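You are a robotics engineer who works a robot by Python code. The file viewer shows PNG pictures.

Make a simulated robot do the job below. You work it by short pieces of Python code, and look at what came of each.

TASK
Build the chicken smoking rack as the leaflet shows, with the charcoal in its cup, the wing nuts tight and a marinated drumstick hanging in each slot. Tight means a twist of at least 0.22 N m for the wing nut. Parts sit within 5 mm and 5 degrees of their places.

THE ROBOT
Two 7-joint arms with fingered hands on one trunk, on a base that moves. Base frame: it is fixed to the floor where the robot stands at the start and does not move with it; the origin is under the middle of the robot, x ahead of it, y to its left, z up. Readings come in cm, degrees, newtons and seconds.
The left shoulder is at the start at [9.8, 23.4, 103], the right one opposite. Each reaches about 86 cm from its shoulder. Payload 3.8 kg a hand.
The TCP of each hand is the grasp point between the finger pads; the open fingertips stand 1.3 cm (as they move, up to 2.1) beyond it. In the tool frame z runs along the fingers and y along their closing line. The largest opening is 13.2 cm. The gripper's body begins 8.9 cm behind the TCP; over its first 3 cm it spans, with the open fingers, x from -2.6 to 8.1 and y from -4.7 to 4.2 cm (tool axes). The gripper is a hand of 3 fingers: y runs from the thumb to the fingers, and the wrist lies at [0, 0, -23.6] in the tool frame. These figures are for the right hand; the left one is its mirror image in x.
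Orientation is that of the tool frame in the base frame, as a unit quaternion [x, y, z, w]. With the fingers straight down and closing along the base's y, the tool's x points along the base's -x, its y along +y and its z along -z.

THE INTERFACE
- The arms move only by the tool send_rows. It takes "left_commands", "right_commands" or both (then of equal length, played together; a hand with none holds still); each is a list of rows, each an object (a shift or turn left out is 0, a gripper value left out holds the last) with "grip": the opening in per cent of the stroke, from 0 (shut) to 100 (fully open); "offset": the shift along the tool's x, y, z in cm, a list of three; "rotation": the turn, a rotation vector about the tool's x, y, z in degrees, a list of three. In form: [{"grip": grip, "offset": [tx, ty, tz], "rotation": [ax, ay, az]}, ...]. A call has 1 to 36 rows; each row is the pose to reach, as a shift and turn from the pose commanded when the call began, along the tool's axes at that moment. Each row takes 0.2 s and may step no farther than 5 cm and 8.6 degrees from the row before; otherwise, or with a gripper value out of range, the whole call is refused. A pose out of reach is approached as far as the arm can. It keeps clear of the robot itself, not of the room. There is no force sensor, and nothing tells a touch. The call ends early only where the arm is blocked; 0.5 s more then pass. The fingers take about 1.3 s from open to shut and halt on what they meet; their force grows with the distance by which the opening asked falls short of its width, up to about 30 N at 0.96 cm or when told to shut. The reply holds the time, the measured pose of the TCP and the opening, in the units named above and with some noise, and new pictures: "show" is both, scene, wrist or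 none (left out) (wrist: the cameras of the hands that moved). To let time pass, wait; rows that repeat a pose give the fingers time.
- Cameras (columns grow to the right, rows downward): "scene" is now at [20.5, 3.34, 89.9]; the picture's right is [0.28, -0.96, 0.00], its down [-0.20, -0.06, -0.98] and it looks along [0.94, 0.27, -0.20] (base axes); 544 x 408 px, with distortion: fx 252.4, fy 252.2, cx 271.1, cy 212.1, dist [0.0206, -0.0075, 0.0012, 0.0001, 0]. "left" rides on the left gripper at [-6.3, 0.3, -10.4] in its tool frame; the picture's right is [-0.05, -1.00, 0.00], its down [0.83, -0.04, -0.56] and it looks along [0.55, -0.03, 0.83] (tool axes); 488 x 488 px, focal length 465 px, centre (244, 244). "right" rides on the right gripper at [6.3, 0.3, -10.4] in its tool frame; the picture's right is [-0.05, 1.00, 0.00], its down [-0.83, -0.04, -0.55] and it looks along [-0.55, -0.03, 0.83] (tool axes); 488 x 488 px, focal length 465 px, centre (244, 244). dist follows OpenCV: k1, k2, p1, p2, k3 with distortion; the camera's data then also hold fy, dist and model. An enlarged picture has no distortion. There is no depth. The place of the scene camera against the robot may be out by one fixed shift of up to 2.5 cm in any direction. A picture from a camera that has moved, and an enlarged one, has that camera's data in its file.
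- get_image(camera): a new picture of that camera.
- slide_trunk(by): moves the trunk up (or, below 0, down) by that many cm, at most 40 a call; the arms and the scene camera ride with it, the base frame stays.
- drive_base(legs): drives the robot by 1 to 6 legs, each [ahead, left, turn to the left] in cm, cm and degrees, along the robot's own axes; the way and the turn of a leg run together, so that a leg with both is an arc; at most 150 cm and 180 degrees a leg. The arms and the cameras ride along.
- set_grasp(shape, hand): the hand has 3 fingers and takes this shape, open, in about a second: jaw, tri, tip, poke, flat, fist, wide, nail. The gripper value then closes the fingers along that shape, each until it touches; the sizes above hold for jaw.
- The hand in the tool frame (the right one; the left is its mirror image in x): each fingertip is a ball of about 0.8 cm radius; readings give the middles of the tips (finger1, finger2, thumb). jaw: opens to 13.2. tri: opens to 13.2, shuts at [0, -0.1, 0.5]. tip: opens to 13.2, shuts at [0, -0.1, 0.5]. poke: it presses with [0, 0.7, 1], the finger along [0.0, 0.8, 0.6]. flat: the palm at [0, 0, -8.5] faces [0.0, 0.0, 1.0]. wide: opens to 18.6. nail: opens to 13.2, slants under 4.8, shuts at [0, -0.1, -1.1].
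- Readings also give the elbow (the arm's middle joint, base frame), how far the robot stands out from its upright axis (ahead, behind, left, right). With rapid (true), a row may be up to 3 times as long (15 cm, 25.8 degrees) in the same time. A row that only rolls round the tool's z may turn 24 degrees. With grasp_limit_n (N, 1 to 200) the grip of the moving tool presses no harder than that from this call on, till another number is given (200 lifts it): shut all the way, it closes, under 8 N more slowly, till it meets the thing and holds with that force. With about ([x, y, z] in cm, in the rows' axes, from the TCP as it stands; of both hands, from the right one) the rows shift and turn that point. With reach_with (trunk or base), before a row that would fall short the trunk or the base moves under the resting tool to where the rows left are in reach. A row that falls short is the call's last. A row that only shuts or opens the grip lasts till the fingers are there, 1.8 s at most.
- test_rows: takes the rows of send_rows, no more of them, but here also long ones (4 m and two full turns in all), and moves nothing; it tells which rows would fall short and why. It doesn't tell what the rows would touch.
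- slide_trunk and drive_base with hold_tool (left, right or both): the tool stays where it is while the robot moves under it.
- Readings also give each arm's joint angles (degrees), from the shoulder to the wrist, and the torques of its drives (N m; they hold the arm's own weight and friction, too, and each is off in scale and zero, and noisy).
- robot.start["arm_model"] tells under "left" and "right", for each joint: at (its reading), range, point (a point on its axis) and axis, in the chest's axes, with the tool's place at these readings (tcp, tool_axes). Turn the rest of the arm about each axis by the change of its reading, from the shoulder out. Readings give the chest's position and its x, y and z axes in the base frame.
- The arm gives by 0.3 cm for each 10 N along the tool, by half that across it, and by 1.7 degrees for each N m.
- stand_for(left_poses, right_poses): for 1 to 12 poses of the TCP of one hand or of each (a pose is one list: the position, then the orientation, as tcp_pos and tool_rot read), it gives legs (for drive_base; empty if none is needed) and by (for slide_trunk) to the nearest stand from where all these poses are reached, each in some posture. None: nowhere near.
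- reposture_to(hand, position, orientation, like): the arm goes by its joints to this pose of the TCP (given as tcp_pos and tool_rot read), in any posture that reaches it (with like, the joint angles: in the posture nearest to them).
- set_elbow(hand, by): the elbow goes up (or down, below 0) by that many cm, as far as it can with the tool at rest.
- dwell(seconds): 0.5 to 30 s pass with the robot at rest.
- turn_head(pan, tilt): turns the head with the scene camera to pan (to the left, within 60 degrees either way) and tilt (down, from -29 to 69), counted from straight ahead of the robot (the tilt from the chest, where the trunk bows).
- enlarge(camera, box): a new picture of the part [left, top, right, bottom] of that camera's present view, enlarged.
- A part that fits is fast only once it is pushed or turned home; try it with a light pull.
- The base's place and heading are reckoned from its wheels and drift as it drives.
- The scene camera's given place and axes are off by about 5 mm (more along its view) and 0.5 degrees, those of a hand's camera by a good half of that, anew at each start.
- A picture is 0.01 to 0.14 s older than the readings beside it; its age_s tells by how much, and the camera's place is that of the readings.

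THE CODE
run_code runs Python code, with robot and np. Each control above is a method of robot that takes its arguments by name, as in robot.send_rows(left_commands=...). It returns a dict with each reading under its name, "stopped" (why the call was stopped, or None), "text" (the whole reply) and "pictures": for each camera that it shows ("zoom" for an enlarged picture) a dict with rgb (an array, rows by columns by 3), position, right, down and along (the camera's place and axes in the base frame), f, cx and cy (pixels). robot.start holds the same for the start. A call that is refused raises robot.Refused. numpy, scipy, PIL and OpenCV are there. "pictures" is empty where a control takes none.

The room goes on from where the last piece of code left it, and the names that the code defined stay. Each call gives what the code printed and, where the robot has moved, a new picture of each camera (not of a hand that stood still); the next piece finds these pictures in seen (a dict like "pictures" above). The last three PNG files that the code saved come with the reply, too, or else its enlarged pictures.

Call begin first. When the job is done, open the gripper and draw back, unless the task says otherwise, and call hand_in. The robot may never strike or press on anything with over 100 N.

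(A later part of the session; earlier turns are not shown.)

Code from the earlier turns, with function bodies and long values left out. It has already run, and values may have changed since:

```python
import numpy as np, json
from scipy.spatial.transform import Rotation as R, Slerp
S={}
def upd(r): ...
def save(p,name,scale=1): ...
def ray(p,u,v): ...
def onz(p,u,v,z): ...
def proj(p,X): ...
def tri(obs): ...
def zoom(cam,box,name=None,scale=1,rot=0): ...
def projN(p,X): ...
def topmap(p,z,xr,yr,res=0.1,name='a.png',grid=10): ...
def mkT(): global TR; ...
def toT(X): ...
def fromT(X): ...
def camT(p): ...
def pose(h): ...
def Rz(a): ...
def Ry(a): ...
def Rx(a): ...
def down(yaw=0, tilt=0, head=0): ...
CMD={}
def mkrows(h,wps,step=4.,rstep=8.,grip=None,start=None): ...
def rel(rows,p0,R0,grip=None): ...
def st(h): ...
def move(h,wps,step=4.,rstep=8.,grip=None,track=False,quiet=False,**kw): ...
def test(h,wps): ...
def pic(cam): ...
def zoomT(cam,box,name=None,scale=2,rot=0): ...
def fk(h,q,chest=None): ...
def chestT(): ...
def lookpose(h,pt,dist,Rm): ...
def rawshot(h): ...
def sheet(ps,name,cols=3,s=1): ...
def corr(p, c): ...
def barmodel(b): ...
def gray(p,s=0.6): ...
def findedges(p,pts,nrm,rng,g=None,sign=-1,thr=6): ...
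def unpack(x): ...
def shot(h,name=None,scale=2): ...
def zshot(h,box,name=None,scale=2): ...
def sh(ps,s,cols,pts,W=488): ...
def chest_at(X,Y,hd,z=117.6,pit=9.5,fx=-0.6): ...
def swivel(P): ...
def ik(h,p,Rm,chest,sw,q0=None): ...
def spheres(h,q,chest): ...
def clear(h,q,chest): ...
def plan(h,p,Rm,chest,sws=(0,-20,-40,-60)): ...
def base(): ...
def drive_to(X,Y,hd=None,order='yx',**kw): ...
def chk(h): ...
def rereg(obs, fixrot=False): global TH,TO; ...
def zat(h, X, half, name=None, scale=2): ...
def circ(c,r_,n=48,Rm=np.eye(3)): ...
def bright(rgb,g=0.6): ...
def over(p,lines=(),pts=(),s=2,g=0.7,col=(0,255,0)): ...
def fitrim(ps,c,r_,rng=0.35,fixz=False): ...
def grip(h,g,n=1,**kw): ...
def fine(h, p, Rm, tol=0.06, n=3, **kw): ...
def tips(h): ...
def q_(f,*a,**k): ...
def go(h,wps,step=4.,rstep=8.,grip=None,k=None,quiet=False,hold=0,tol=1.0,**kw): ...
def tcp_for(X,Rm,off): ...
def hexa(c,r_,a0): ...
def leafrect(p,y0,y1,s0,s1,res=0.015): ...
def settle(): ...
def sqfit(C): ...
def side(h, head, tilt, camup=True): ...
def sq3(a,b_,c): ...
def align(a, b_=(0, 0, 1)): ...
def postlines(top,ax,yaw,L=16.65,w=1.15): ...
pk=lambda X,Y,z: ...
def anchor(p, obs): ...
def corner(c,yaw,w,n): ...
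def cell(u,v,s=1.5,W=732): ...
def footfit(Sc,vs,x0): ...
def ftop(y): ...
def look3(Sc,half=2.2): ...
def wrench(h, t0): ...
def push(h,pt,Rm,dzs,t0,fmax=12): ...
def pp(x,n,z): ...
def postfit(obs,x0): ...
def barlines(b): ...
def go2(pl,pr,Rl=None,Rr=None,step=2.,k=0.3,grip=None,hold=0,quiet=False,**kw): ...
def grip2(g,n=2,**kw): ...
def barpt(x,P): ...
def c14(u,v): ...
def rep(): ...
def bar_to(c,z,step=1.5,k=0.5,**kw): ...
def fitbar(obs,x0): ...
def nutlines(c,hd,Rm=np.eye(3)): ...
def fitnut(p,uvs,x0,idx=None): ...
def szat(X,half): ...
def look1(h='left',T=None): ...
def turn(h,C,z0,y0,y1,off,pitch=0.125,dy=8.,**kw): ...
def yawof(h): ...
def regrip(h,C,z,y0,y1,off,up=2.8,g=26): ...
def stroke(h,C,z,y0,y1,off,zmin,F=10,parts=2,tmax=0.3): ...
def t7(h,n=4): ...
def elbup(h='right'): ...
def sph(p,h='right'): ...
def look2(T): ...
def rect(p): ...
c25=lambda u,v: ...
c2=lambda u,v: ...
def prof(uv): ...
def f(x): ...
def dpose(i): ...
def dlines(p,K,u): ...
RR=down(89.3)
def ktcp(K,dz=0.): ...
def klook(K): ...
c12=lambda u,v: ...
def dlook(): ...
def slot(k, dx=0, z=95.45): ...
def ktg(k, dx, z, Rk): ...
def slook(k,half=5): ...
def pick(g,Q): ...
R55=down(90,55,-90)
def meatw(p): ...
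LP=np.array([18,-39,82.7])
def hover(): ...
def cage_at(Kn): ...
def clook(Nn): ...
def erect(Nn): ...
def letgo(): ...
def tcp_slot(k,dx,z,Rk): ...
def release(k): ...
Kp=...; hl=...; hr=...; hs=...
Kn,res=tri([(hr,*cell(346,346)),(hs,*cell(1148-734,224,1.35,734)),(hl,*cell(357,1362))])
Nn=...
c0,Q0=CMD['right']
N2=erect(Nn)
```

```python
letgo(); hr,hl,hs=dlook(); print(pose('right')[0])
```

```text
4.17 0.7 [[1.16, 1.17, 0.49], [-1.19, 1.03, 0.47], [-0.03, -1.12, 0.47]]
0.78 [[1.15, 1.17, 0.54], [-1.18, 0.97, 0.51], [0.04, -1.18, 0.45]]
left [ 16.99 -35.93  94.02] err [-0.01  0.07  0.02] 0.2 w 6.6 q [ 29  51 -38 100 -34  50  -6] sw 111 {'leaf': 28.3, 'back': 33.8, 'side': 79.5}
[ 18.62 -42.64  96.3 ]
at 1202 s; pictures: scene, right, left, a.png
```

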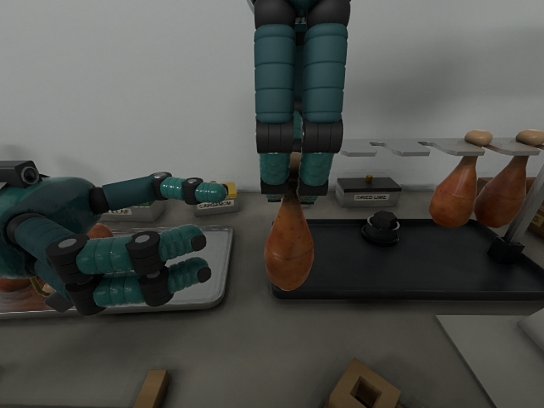

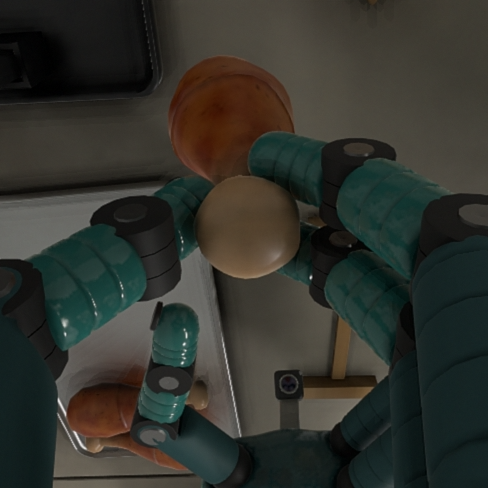

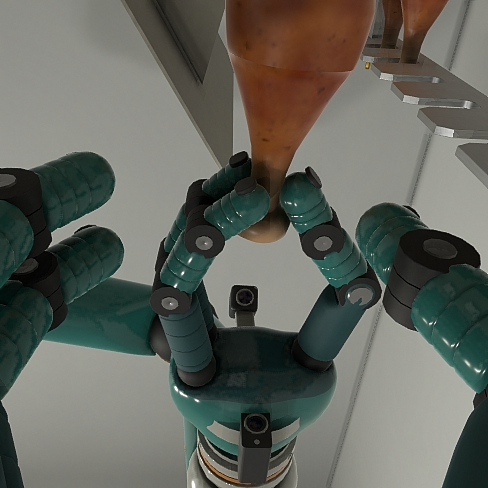

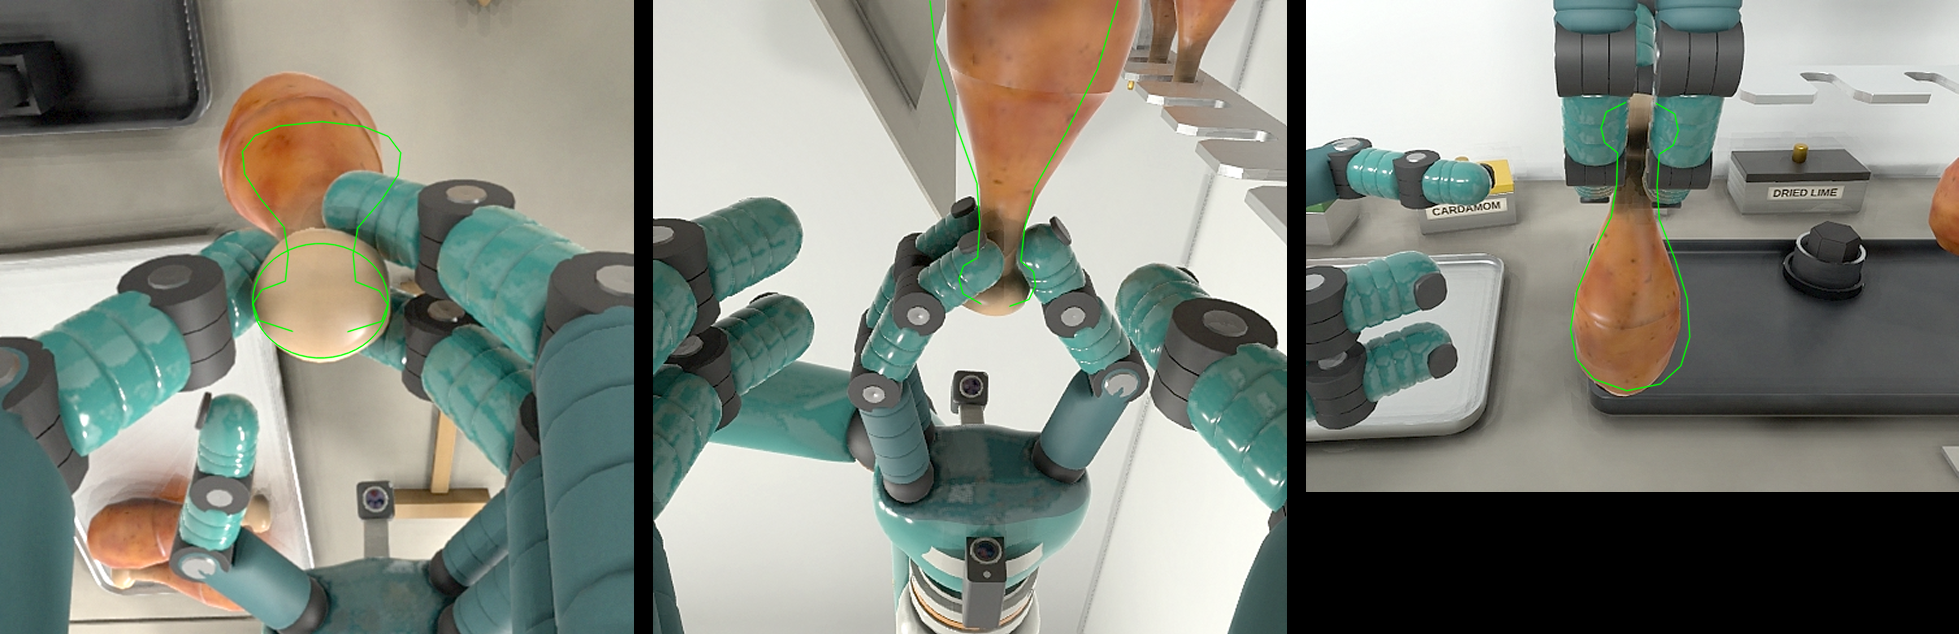

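```python
k=3; Rk=RR
go('right',[([24,-49,100],Rk),(tcp_slot(k,-6,99.5,Rk),Rk)],step=2)
go('right',[(tcp_slot(k,-4.8,97.3,Rk),Rk)],step=0.8,k=0.4)
upd(robot.turn_head(pan=-20,tilt=25))
hr,hs,hl=slook(k); print(S['right_grip_width'],S['right_fingertips'])
```

```text
right [ 24.92 -59.17  99.41] err [-0.11 -0.02 -0.09] 0.1 w 0.7 q [111  60 -99 100 -72  74  58] sw -66 {'leaf': 2.8, 'back': 25.9, 'side': 24.4}
right [ 26.28 -59.13  97.25] err [ 0.06  0.03 -0.05] 0.1 w 0.7 q [108  58 -99  97 -73  72  56] sw -66 {'leaf': 3.8, 'back': 24.5, 'side': 25.1}
0.7 [[1.22, 1.3, 0.51], [-1.18, 1.08, 0.54], [0.0, -1.21, 0.37]]
at 1207 s; pictures: scene, right, left, a.png
```

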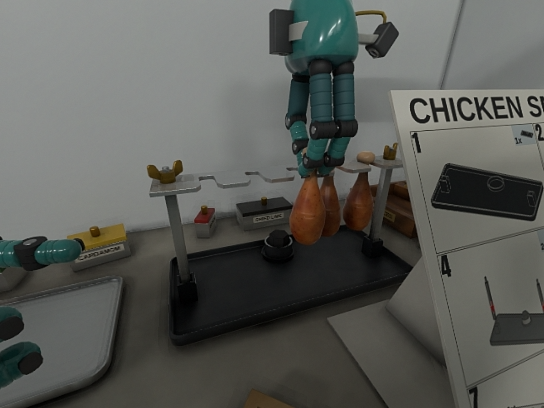

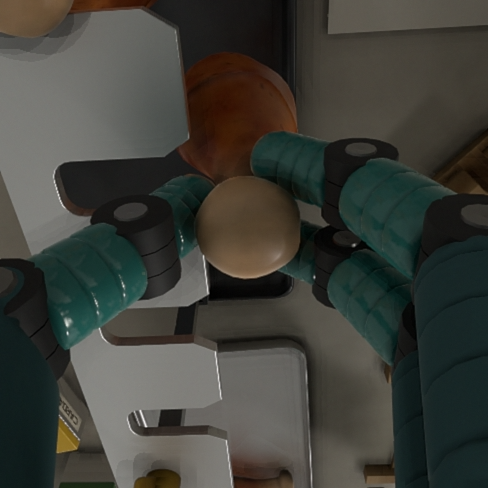

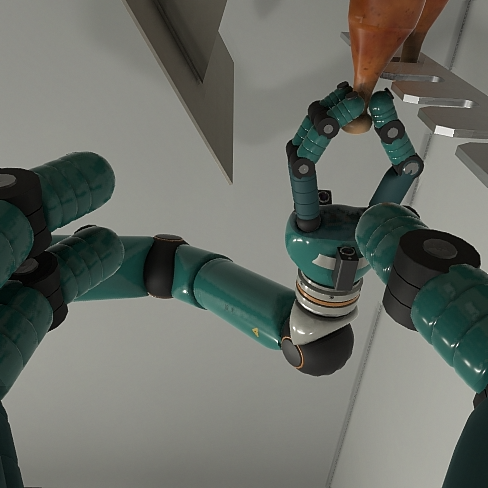

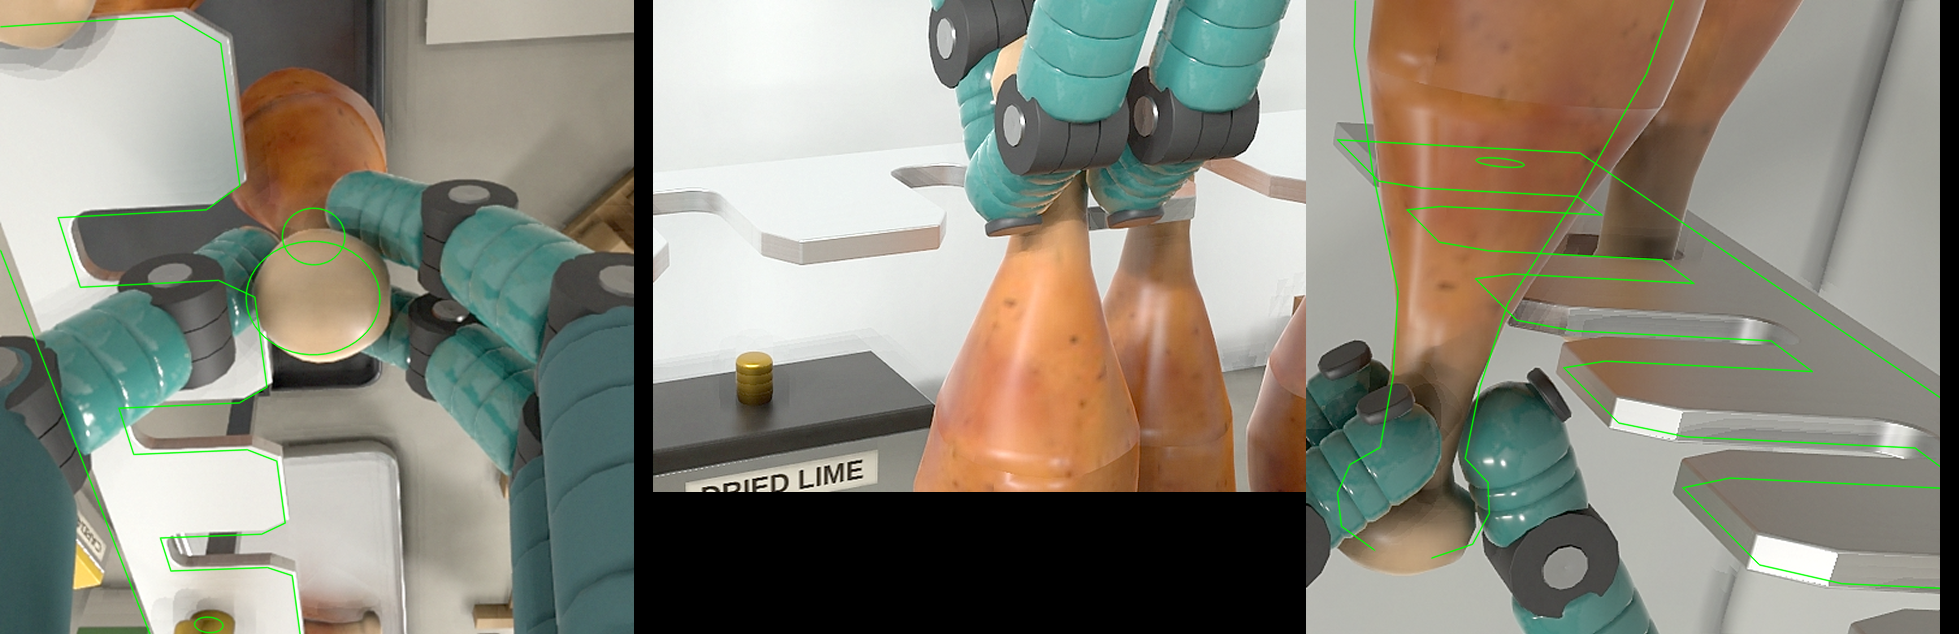

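```python
t0=np.array(S['right_joint torques'])
go('right',[(tcp_slot(k,-4.3,97.17,Rk),Rk),(tcp_slot(k,-2.0,97.17,Rk),Rk)],step=0.3,k=0.3); print(wrench('right',t0).round(1))
hr,hs,hl=slook(k); print(S['right_grip_width'],S['right_fingertips'])
```

```text
right [ 29.11 -59.27  97.2 ] err [ 0.08 -0.09  0.03] 0.2 w 0.71 q [ 108   55 -100   89  -71   73   51] sw -65 {'leaf': 6.7, 'back': 21.7, 'side': 26.6}
[-0.5 -0.2 -1.1]
0.71 [[1.22, 1.3, 0.51], [-1.18, 1.08, 0.54], [0.0, -1.21, 0.37]]
at 1209 s; pictures: scene, right, a.png
```

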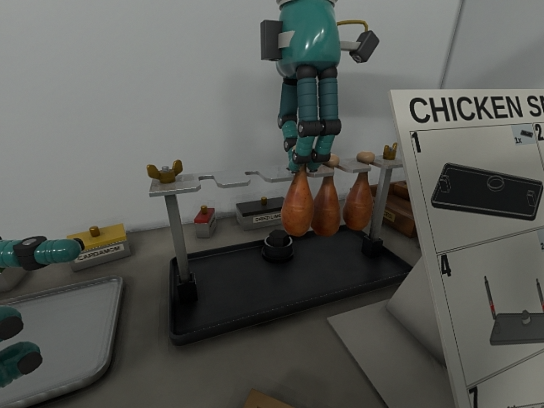

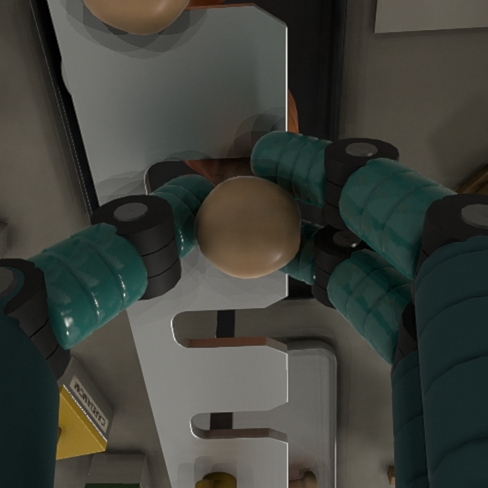

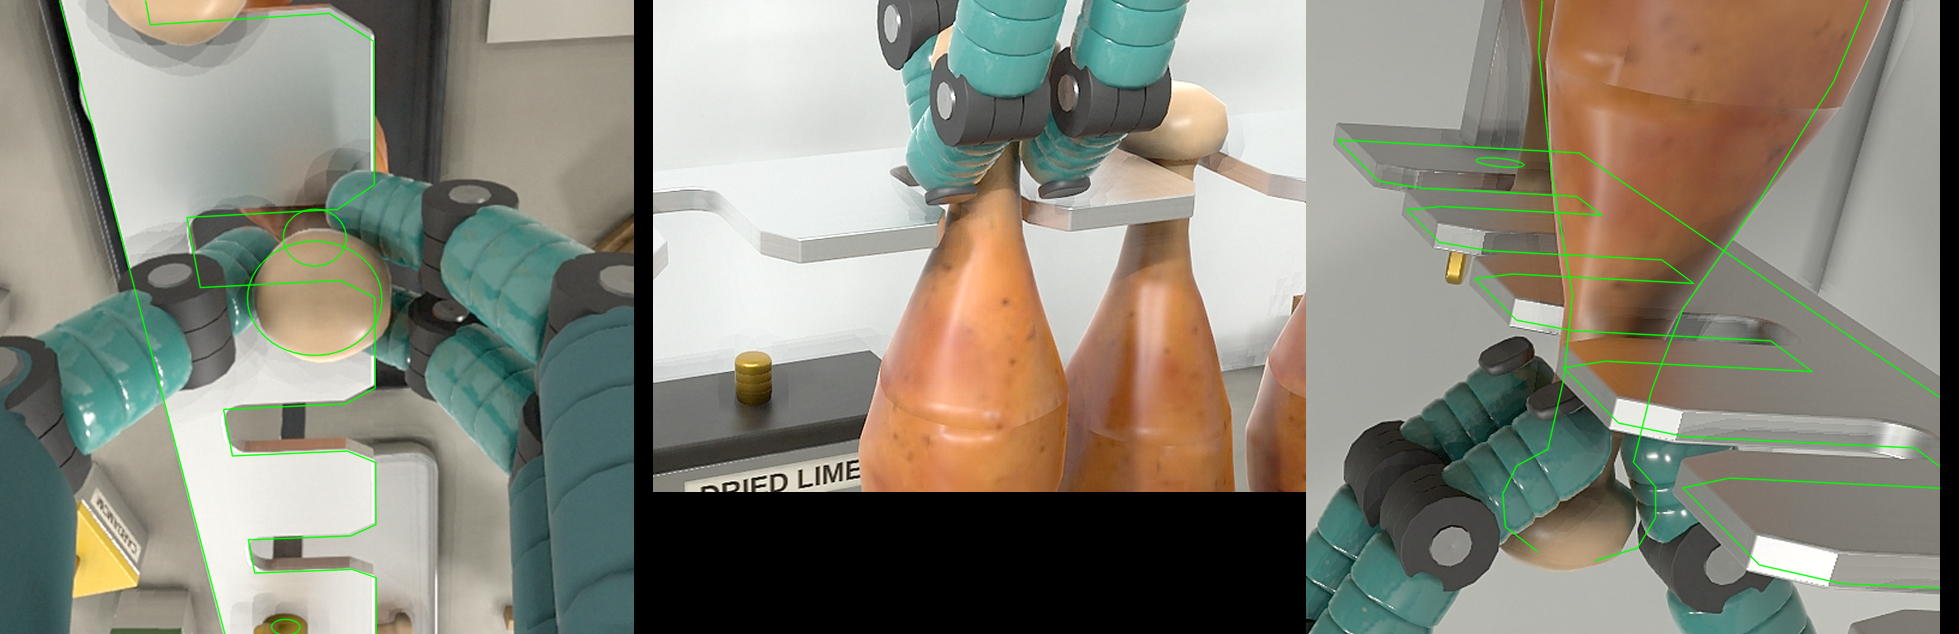

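```python
go('right',[(tcp_slot(k,0.0,97.17,Rk),Rk)],step=0.25,k=0.3); print(wrench('right',t0).round(1))
hr,hs,hl=slook(k); print(S['right_grip_width'],S['right_fingertips'])
```

```text
right [ 30.96 -59.12  97.14] err [-0.06  0.08 -0.03] 0.2 w 0.71 q [107  52 -99  83 -70  74  48] sw -65 {'leaf': 8.6, 'back': 19.7, 'side': 27.7}
[-1.3  0.  -0.8]
0.71 [[1.22, 1.3, 0.51], [-1.18, 1.08, 0.54], [0.0, -1.21, 0.37]]
at 1211 s; pictures: scene, right, a.png
```

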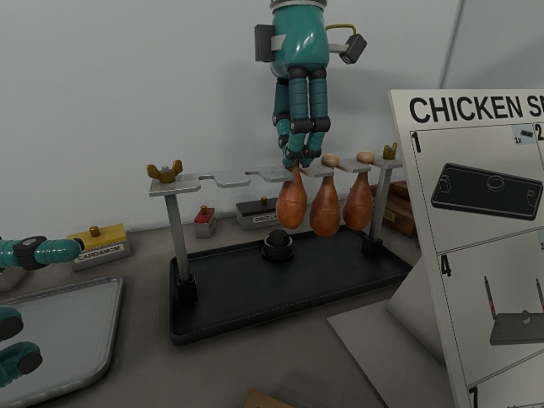

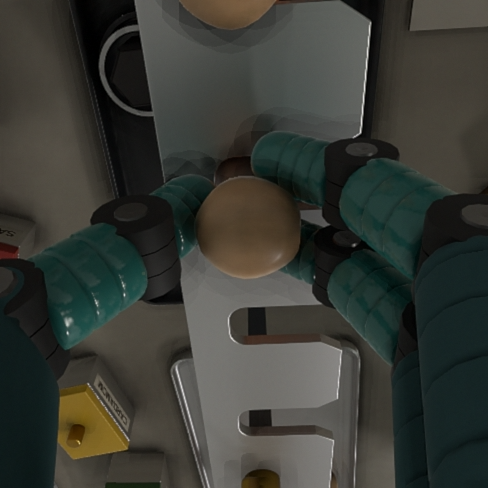

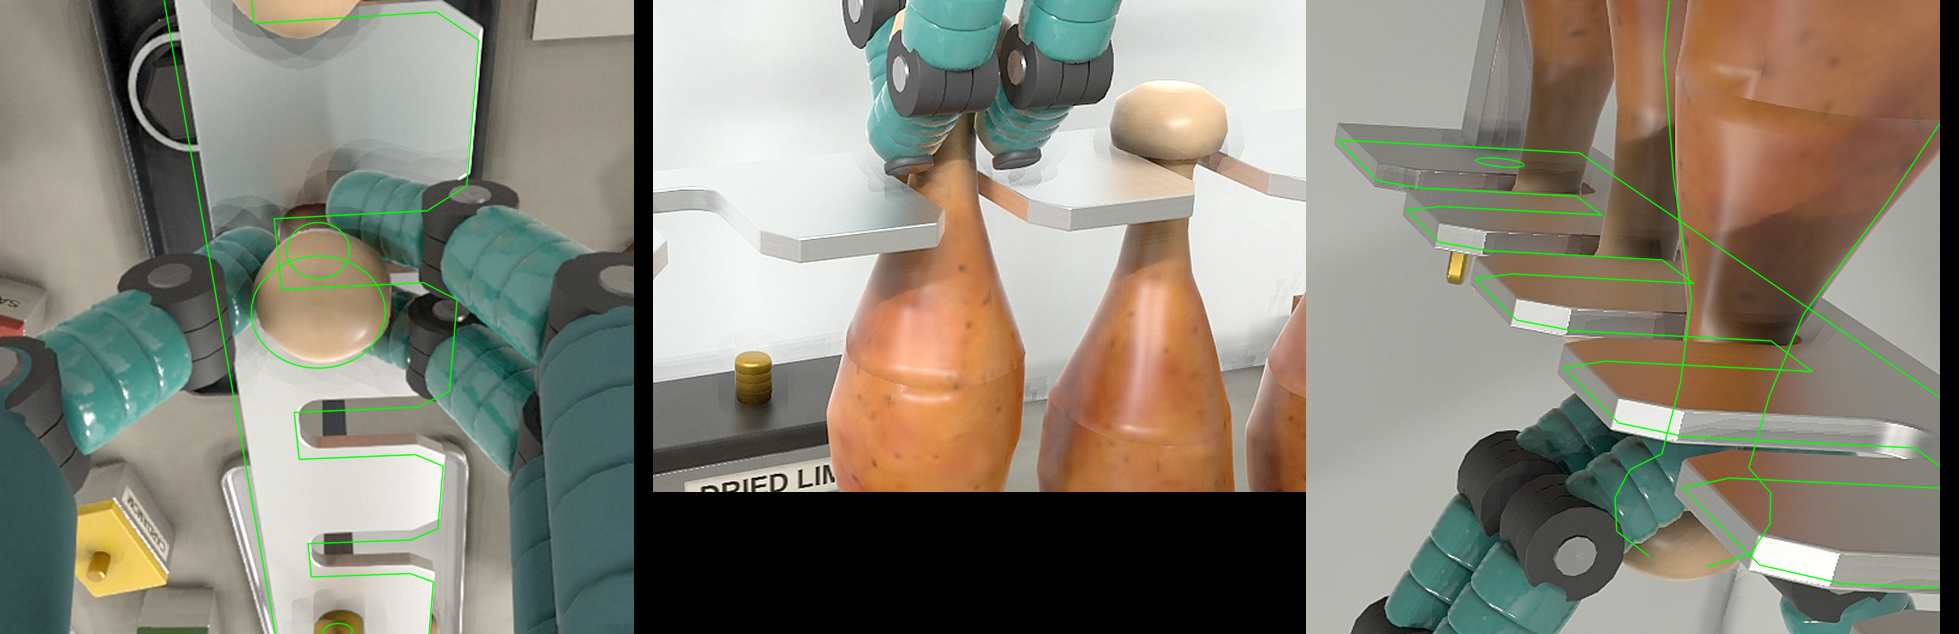

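```python
release(k); upd(robot.dwell(seconds=1)); hr,hs,hl=slook(k,7)
```

```text
0.12 [ 31.03 -59.06  96.96] [ 0.02  0.12 -0.08] [ 1.  0. -1.] 0.71
9 1.37; 12 1.68; 15 2.05; 18 2.33; 24 3.21;
at 1220 s; pictures: scene, right, a.png
```

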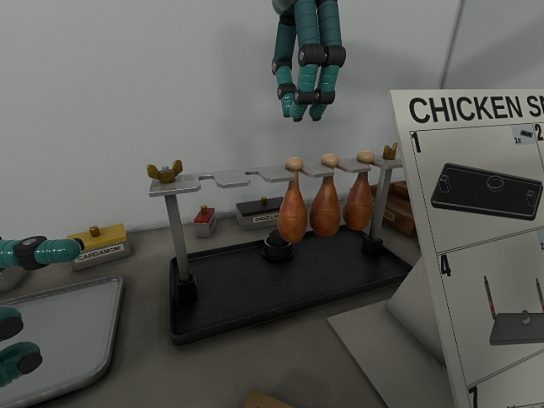

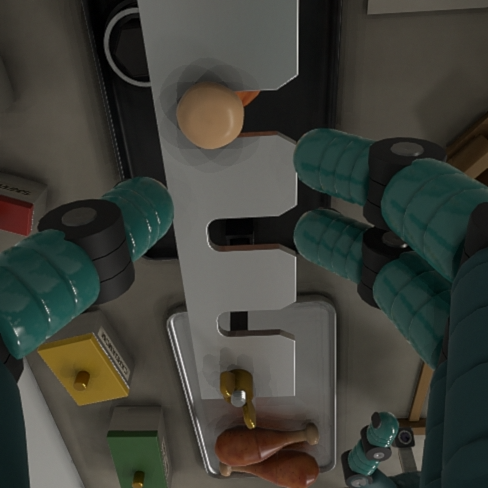

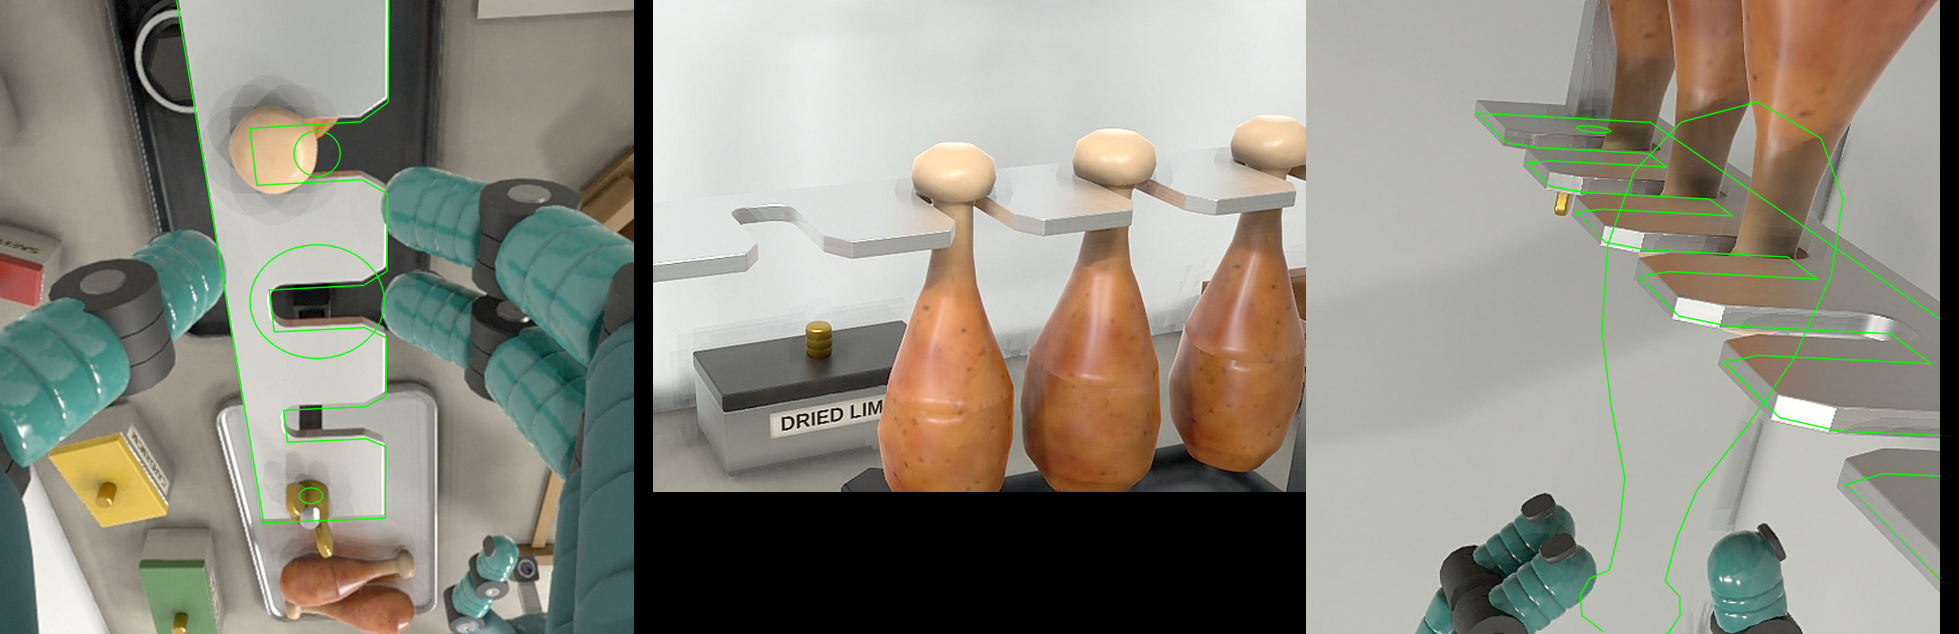

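```python
upd(robot.turn_head(pan=0,tilt=45))
g,Q,K,u,yaw=dpose(2); A=K-8.4*u
Q2=R.from_rotvec(-u*np.radians(8)).as_matrix()@Q; g2=A-0.10*Q2[:,2]-0.15*Q2[:,1]; print(g,g2,yaw,Q2.round(2))
go('left',[([18,-30,95],down(90,45,-90)),([22,-22,94],down(90)),(g2+[0,0,10],Q2)],step=3,grip=41)
go('left',[(g2+[0,0,4.4],Q2)],step=1.5)
p=shot('left'); hs=szat(g,8)
g1_,Q1_,K1_,u1_,_=dpose(1)
sheet([over(p,dlines(p,K,u)+dlines(p,K1_,u1_),pts=[g],s=2),over(hs,s=1.5)],'a.png',2); print(tips('left'))
```

```text
[ 32.47 -14.3   81.02] [ 32.51 -14.46  80.75] 2.238006513980281 [[-0.99 -0.06  0.13]
 [-0.04  0.99  0.14]
 [-0.13  0.14 -0.98]]
left [ 32.59 -14.42  90.63] err [ 0.07  0.03 -0.12] 0.3 w 5.39 q [ 86  60 -81  88 -98  79 -39] sw 79 {'leaf': 40.7, 'back': 16.0, 'side': 88.1}
left [ 32.57 -14.4   85.  ] err [ 0.05  0.06 -0.15] 0.3 w 5.39 q [  81   57  -83   85 -102   74  -38] sw 78 {'leaf': 39.8, 'back': 16.1, 'side': 88.2}
[[ 33.62 -10.8   85.17]
 [ 31.22 -10.95  84.84]
 [ 32.87 -18.02  84.  ]]
at 1227 s; pictures: scene, left, a.png
```

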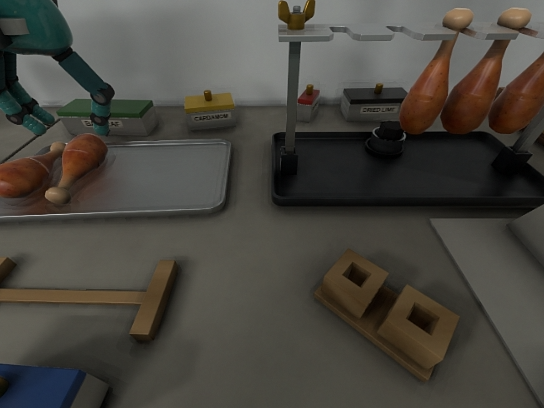

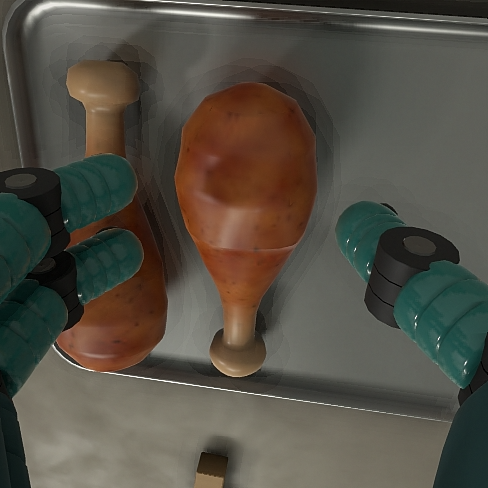

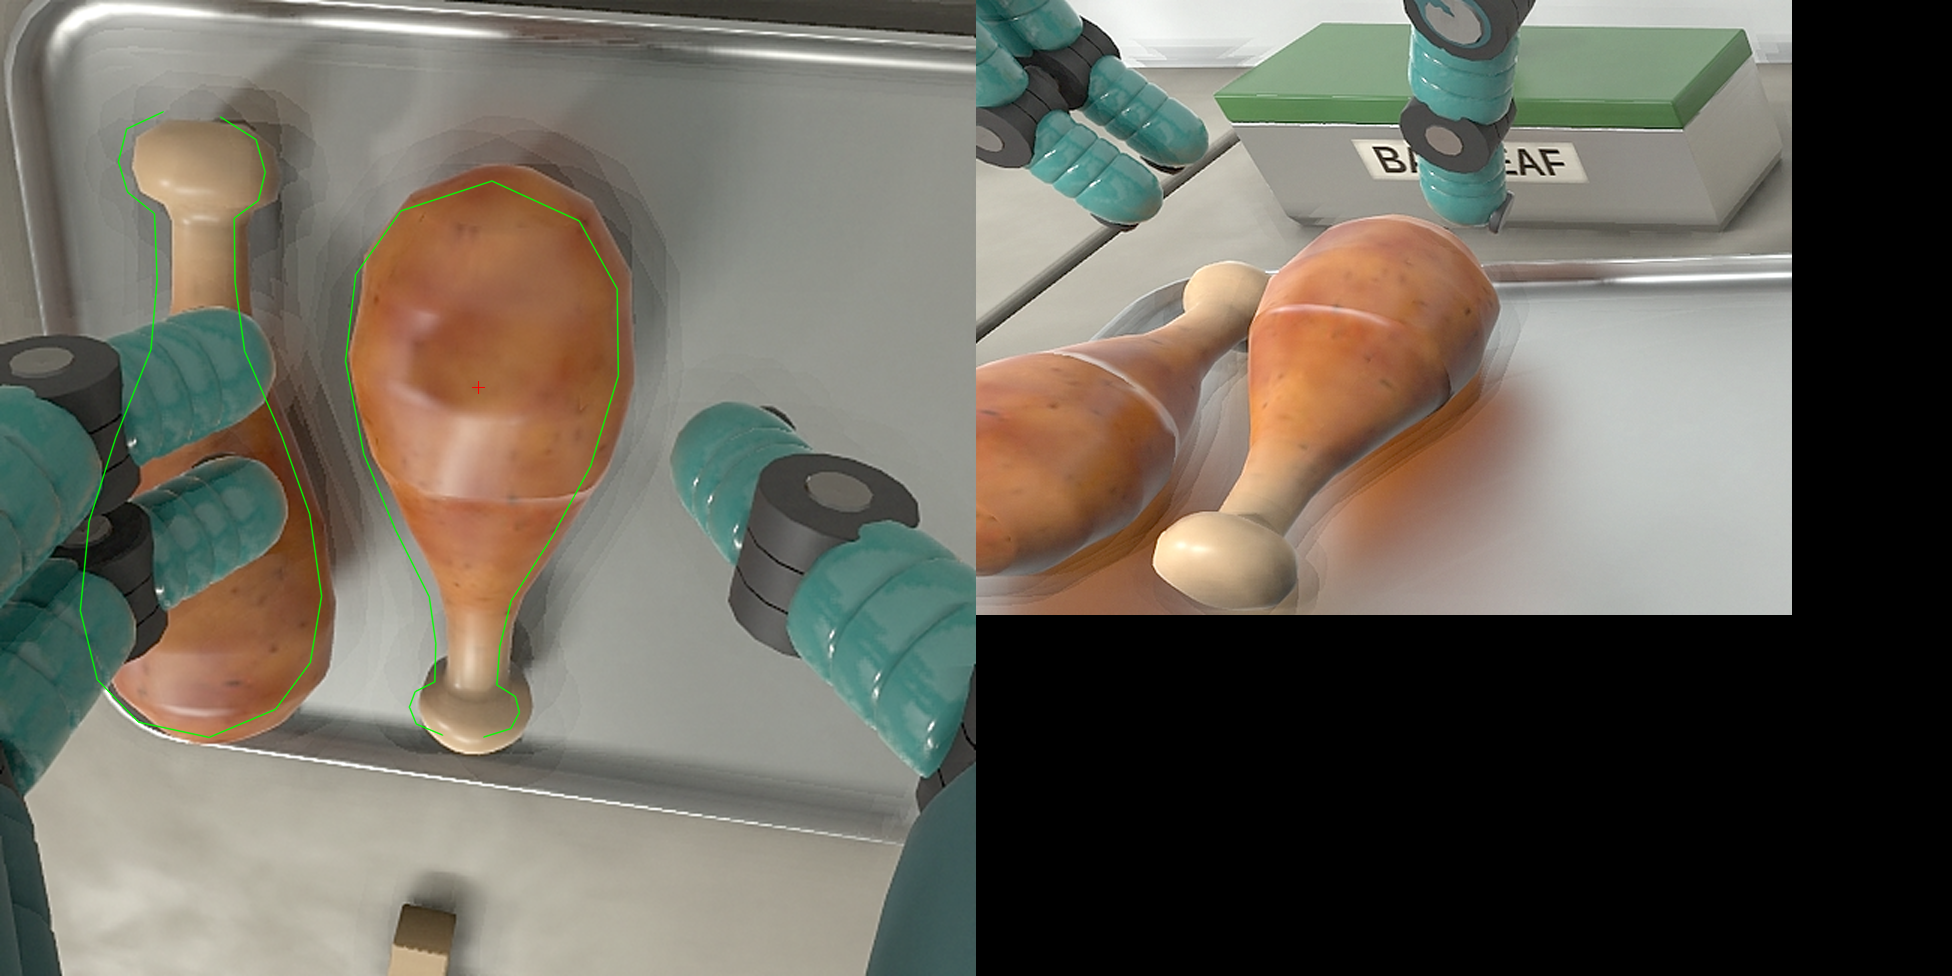

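```python
ps=pick(g2+[0,-0.2,0],Q2)
P,Rm=pose('left'); Kp=P+Rm@[8.5,-0.1,0]
sheet([over(ps[0],s=1.3),over(ps[1],s=1.3),over(ps[2],dlines(ps[2],Kp,Rm[:,0]),s=1.3)],'a.png',3)
```

```text
[ 0.  -0.2  0.1]
left [ 32.56 -14.68  80.76] err [ 0.04 -0.02  0.01] 0.1 w 5.4 q [  78   54  -85   82 -104   70  -38] sw 77 {'leaf': 39.5, 'back': 16.1, 'side': 88.2}
[ 1.1  0.3 -1.2] [[33.6, -11.1, 80.9], [31.2, -11.2, 80.6], [32.9, -18.3, 79.8]]
4.28 [[-1.25, 2.88, 0.45], [1.19, 3.01, 0.5], [0.01, -2.98, 0.39]]
4.27 [[-1.25, 2.88, 0.45], [1.19, 3.01, 0.5], [0.01, -2.98, 0.39]]
at 1233 s; pictures: scene, left, a.png
```

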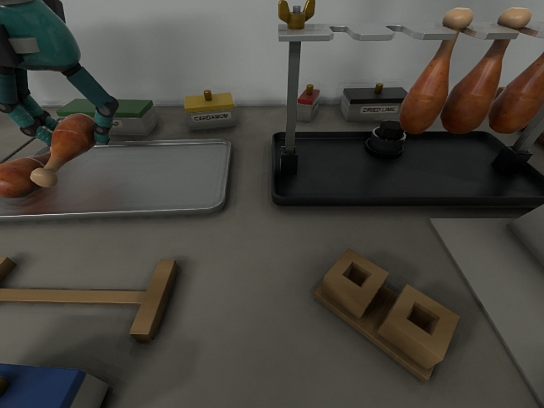

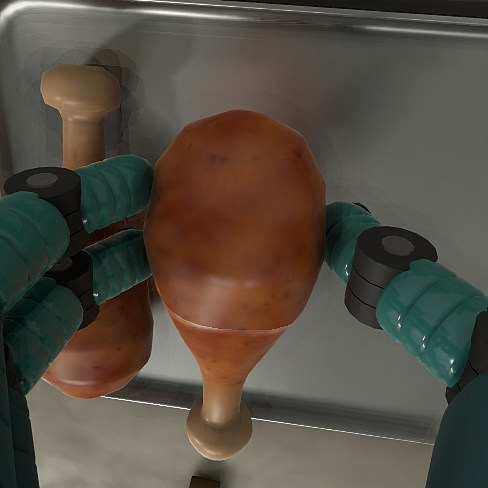

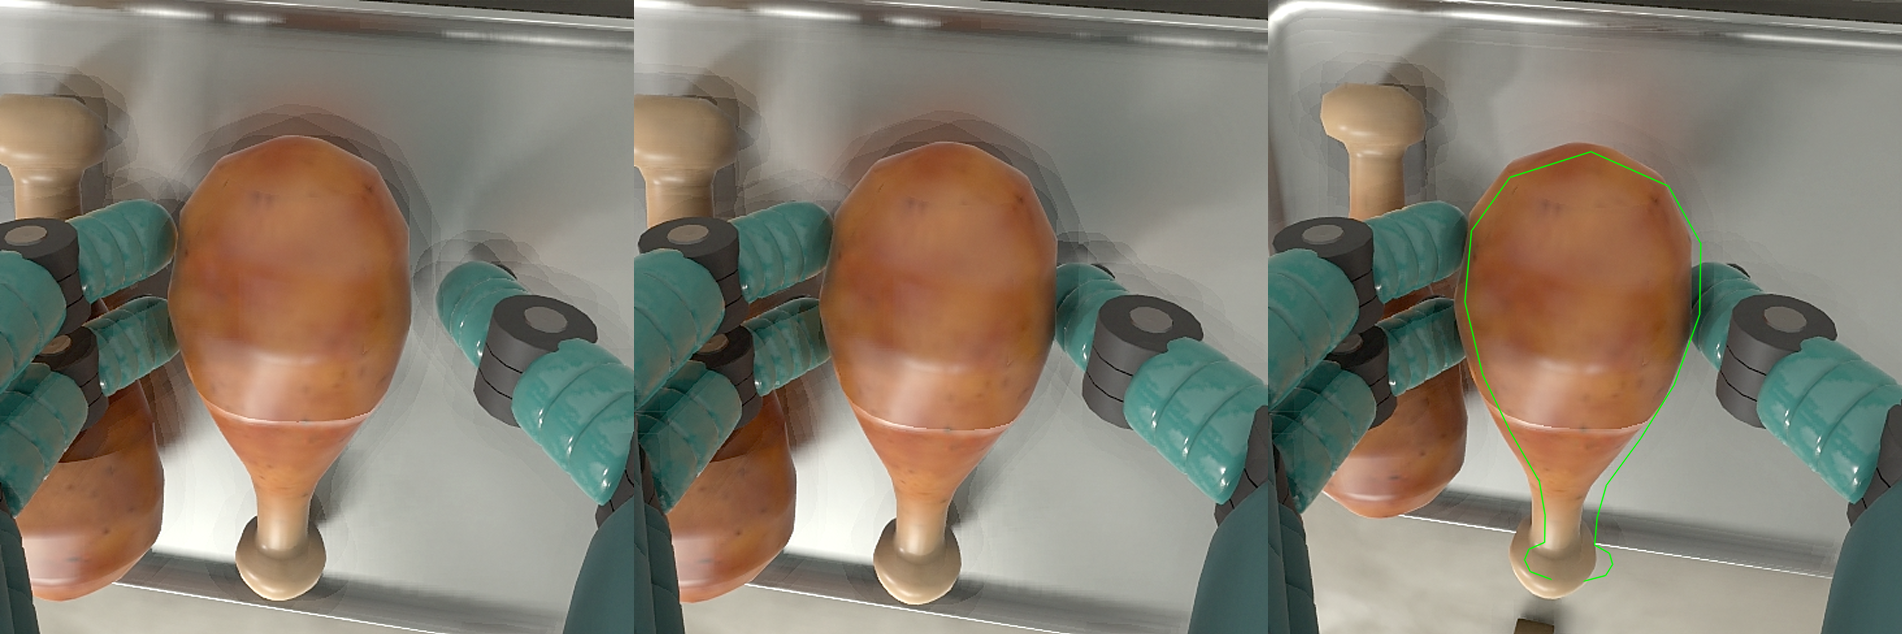

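```python
ok=go('left',[([31,-19,83.5],down(10,3,10)),([26,-26,83.2],down(50)),([21,-33,83],down(90)),(LP,down(90))],step=1,rstep=4)
print(S['left_grip_width'],S['left_fingertips'])
if ok and S['left_grip_width']>4.1:
    go('left',[(LP,R55)],step=1,rstep=4); print(S['left_grip_width'],S['left_fingertips'])
    if S['left_grip_width']>3.8:
        go('right',[([24,-53,104],RR)],step=3,grip=30,quiet=True)
        Kp,hr,hs,hl=hover()
```

```text
left [ 17.93 -39.13  82.74] err [-0.07 -0.13  0.04] 0.3 w 4.26 q [  81   34  -80  101 -104   81   84] sw 91 {'leaf': 16.1, 'back': 32.9, 'side': 66.4}
4.26 [[-1.25, 2.88, 0.45], [1.19, 3.01, 0.5], [0.01, -2.98, 0.39]]
left [ 18.06 -38.96  82.65] err [ 0.06  0.04 -0.05] 0.3 w 4.26 q [ 47  52 -59 102 -75  40  31] sw 101 {'leaf': 24.9, 'back': 32.7, 'side': 75.3}
4.26 [[-1.25, 2.88, 0.45], [1.19, 3.01, 0.5], [0.01, -2.98, 0.39]]
[ 18.12 -43.86  89.57]
right [ 18.31 -43.92  94.02] err [-0.01 -0.07 -0.15] 0.1 w 3.92 q [ 112   39 -100  104  -76   66   82] sw -62 {'leaf': 7.3, 'back': 32.5, 'side': 35.6}
4.26
at 1246 s; pictures: scene, right, left, a.png
```

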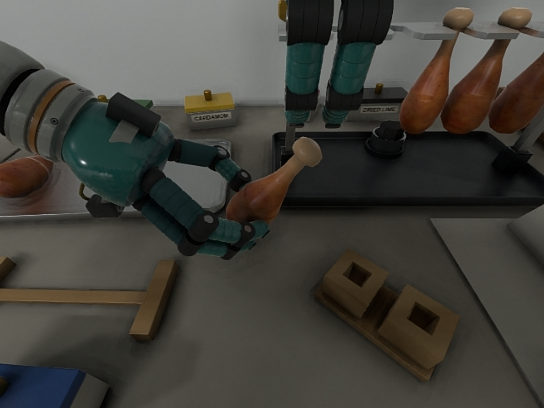

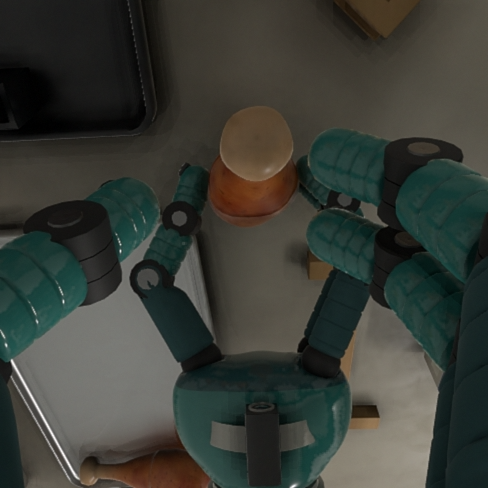

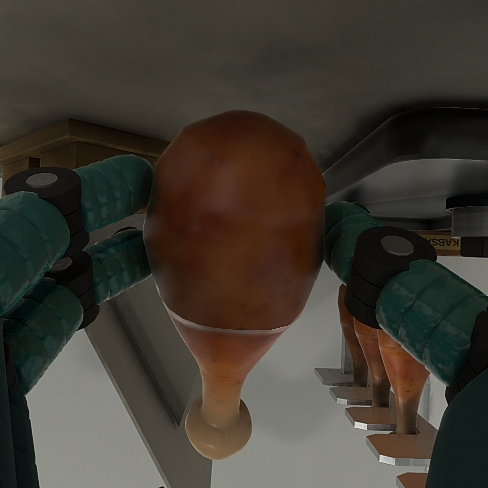

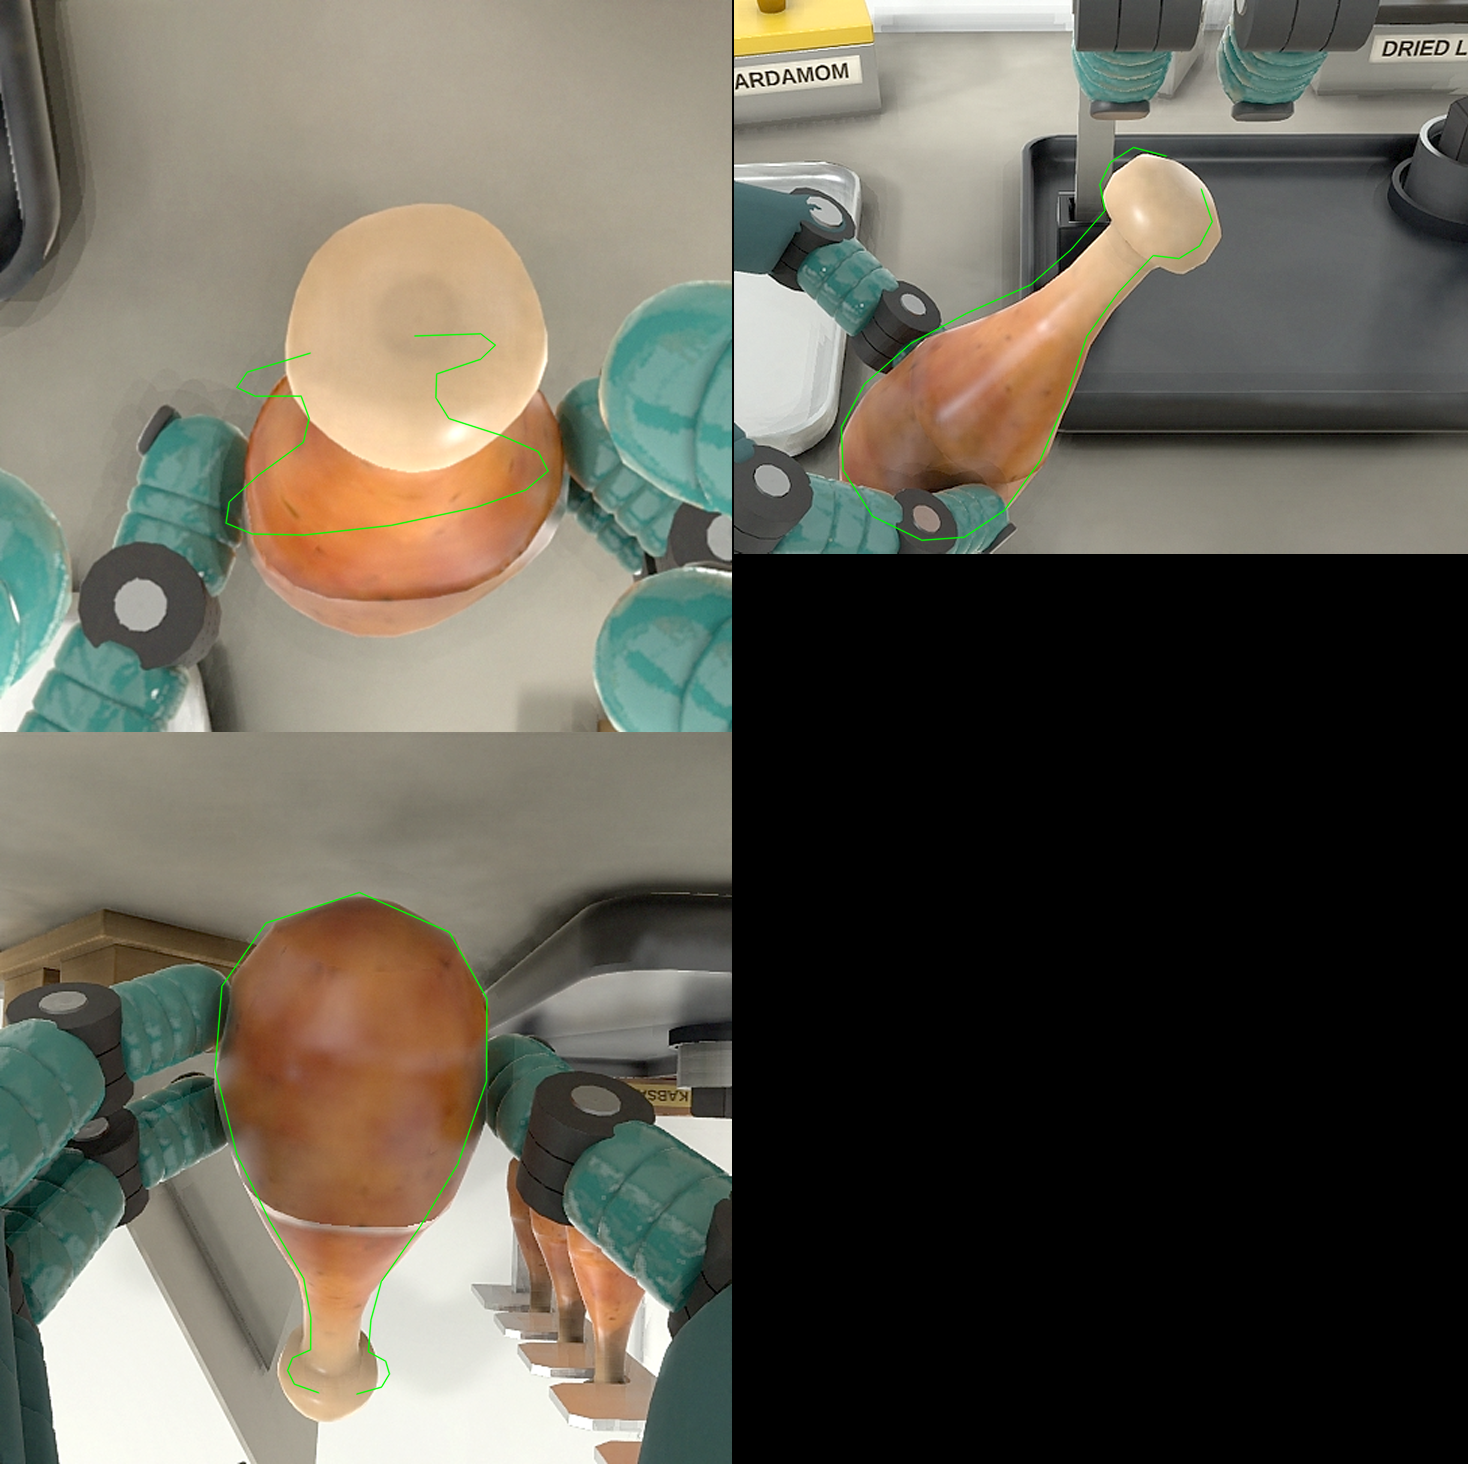

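```python
Kn,res=tri([(hr,*cell(416,338)),(hs,*cell(1162-734,214,1.35,734)),(hl,*cell(328,1372))]); print(Kn,res,Kn-Kp)
print(tri([(hr,*cell(416,338)),(hs,*cell(1162-734,214,1.35,734))]),tri([(hr,*cell(416,338)),(hl,*cell(328,1372))]))
ul=Kn-(pose('left')[0]); ul/=np.linalg.norm(ul); print(ul)
if np.linalg.norm(Kn-Kp)<1.2:
    Nn=cage_at(Kn); clook(Nn)
```

```text
[ 17.75 -44.02  89.59] [0.15, 0.06, 0.14] [-0.38 -0.17  0.02]
(array([ 17.66, -44.03,  89.57]), [0.08, 0.08]) (array([ 17.75, -44.16,  89.69]), [0.12, 0.12])
[-0.04 -0.59  0.81]
right [ 18.07 -42.83  88.53] err [0.01 0.02 0.11] 0.1 w 3.92 q [ 109   34 -104  101  -80   61   85] sw -61 {'leaf': 8.8, 'back': 32.6, 'side': 37.5}
4.26 3.92 [[1.31, 2.77, 0.58], [-1.23, 2.81, 0.51], [-0.05, -2.94, 0.42]]
at 1248 s; pictures: scene, right, a.png
```

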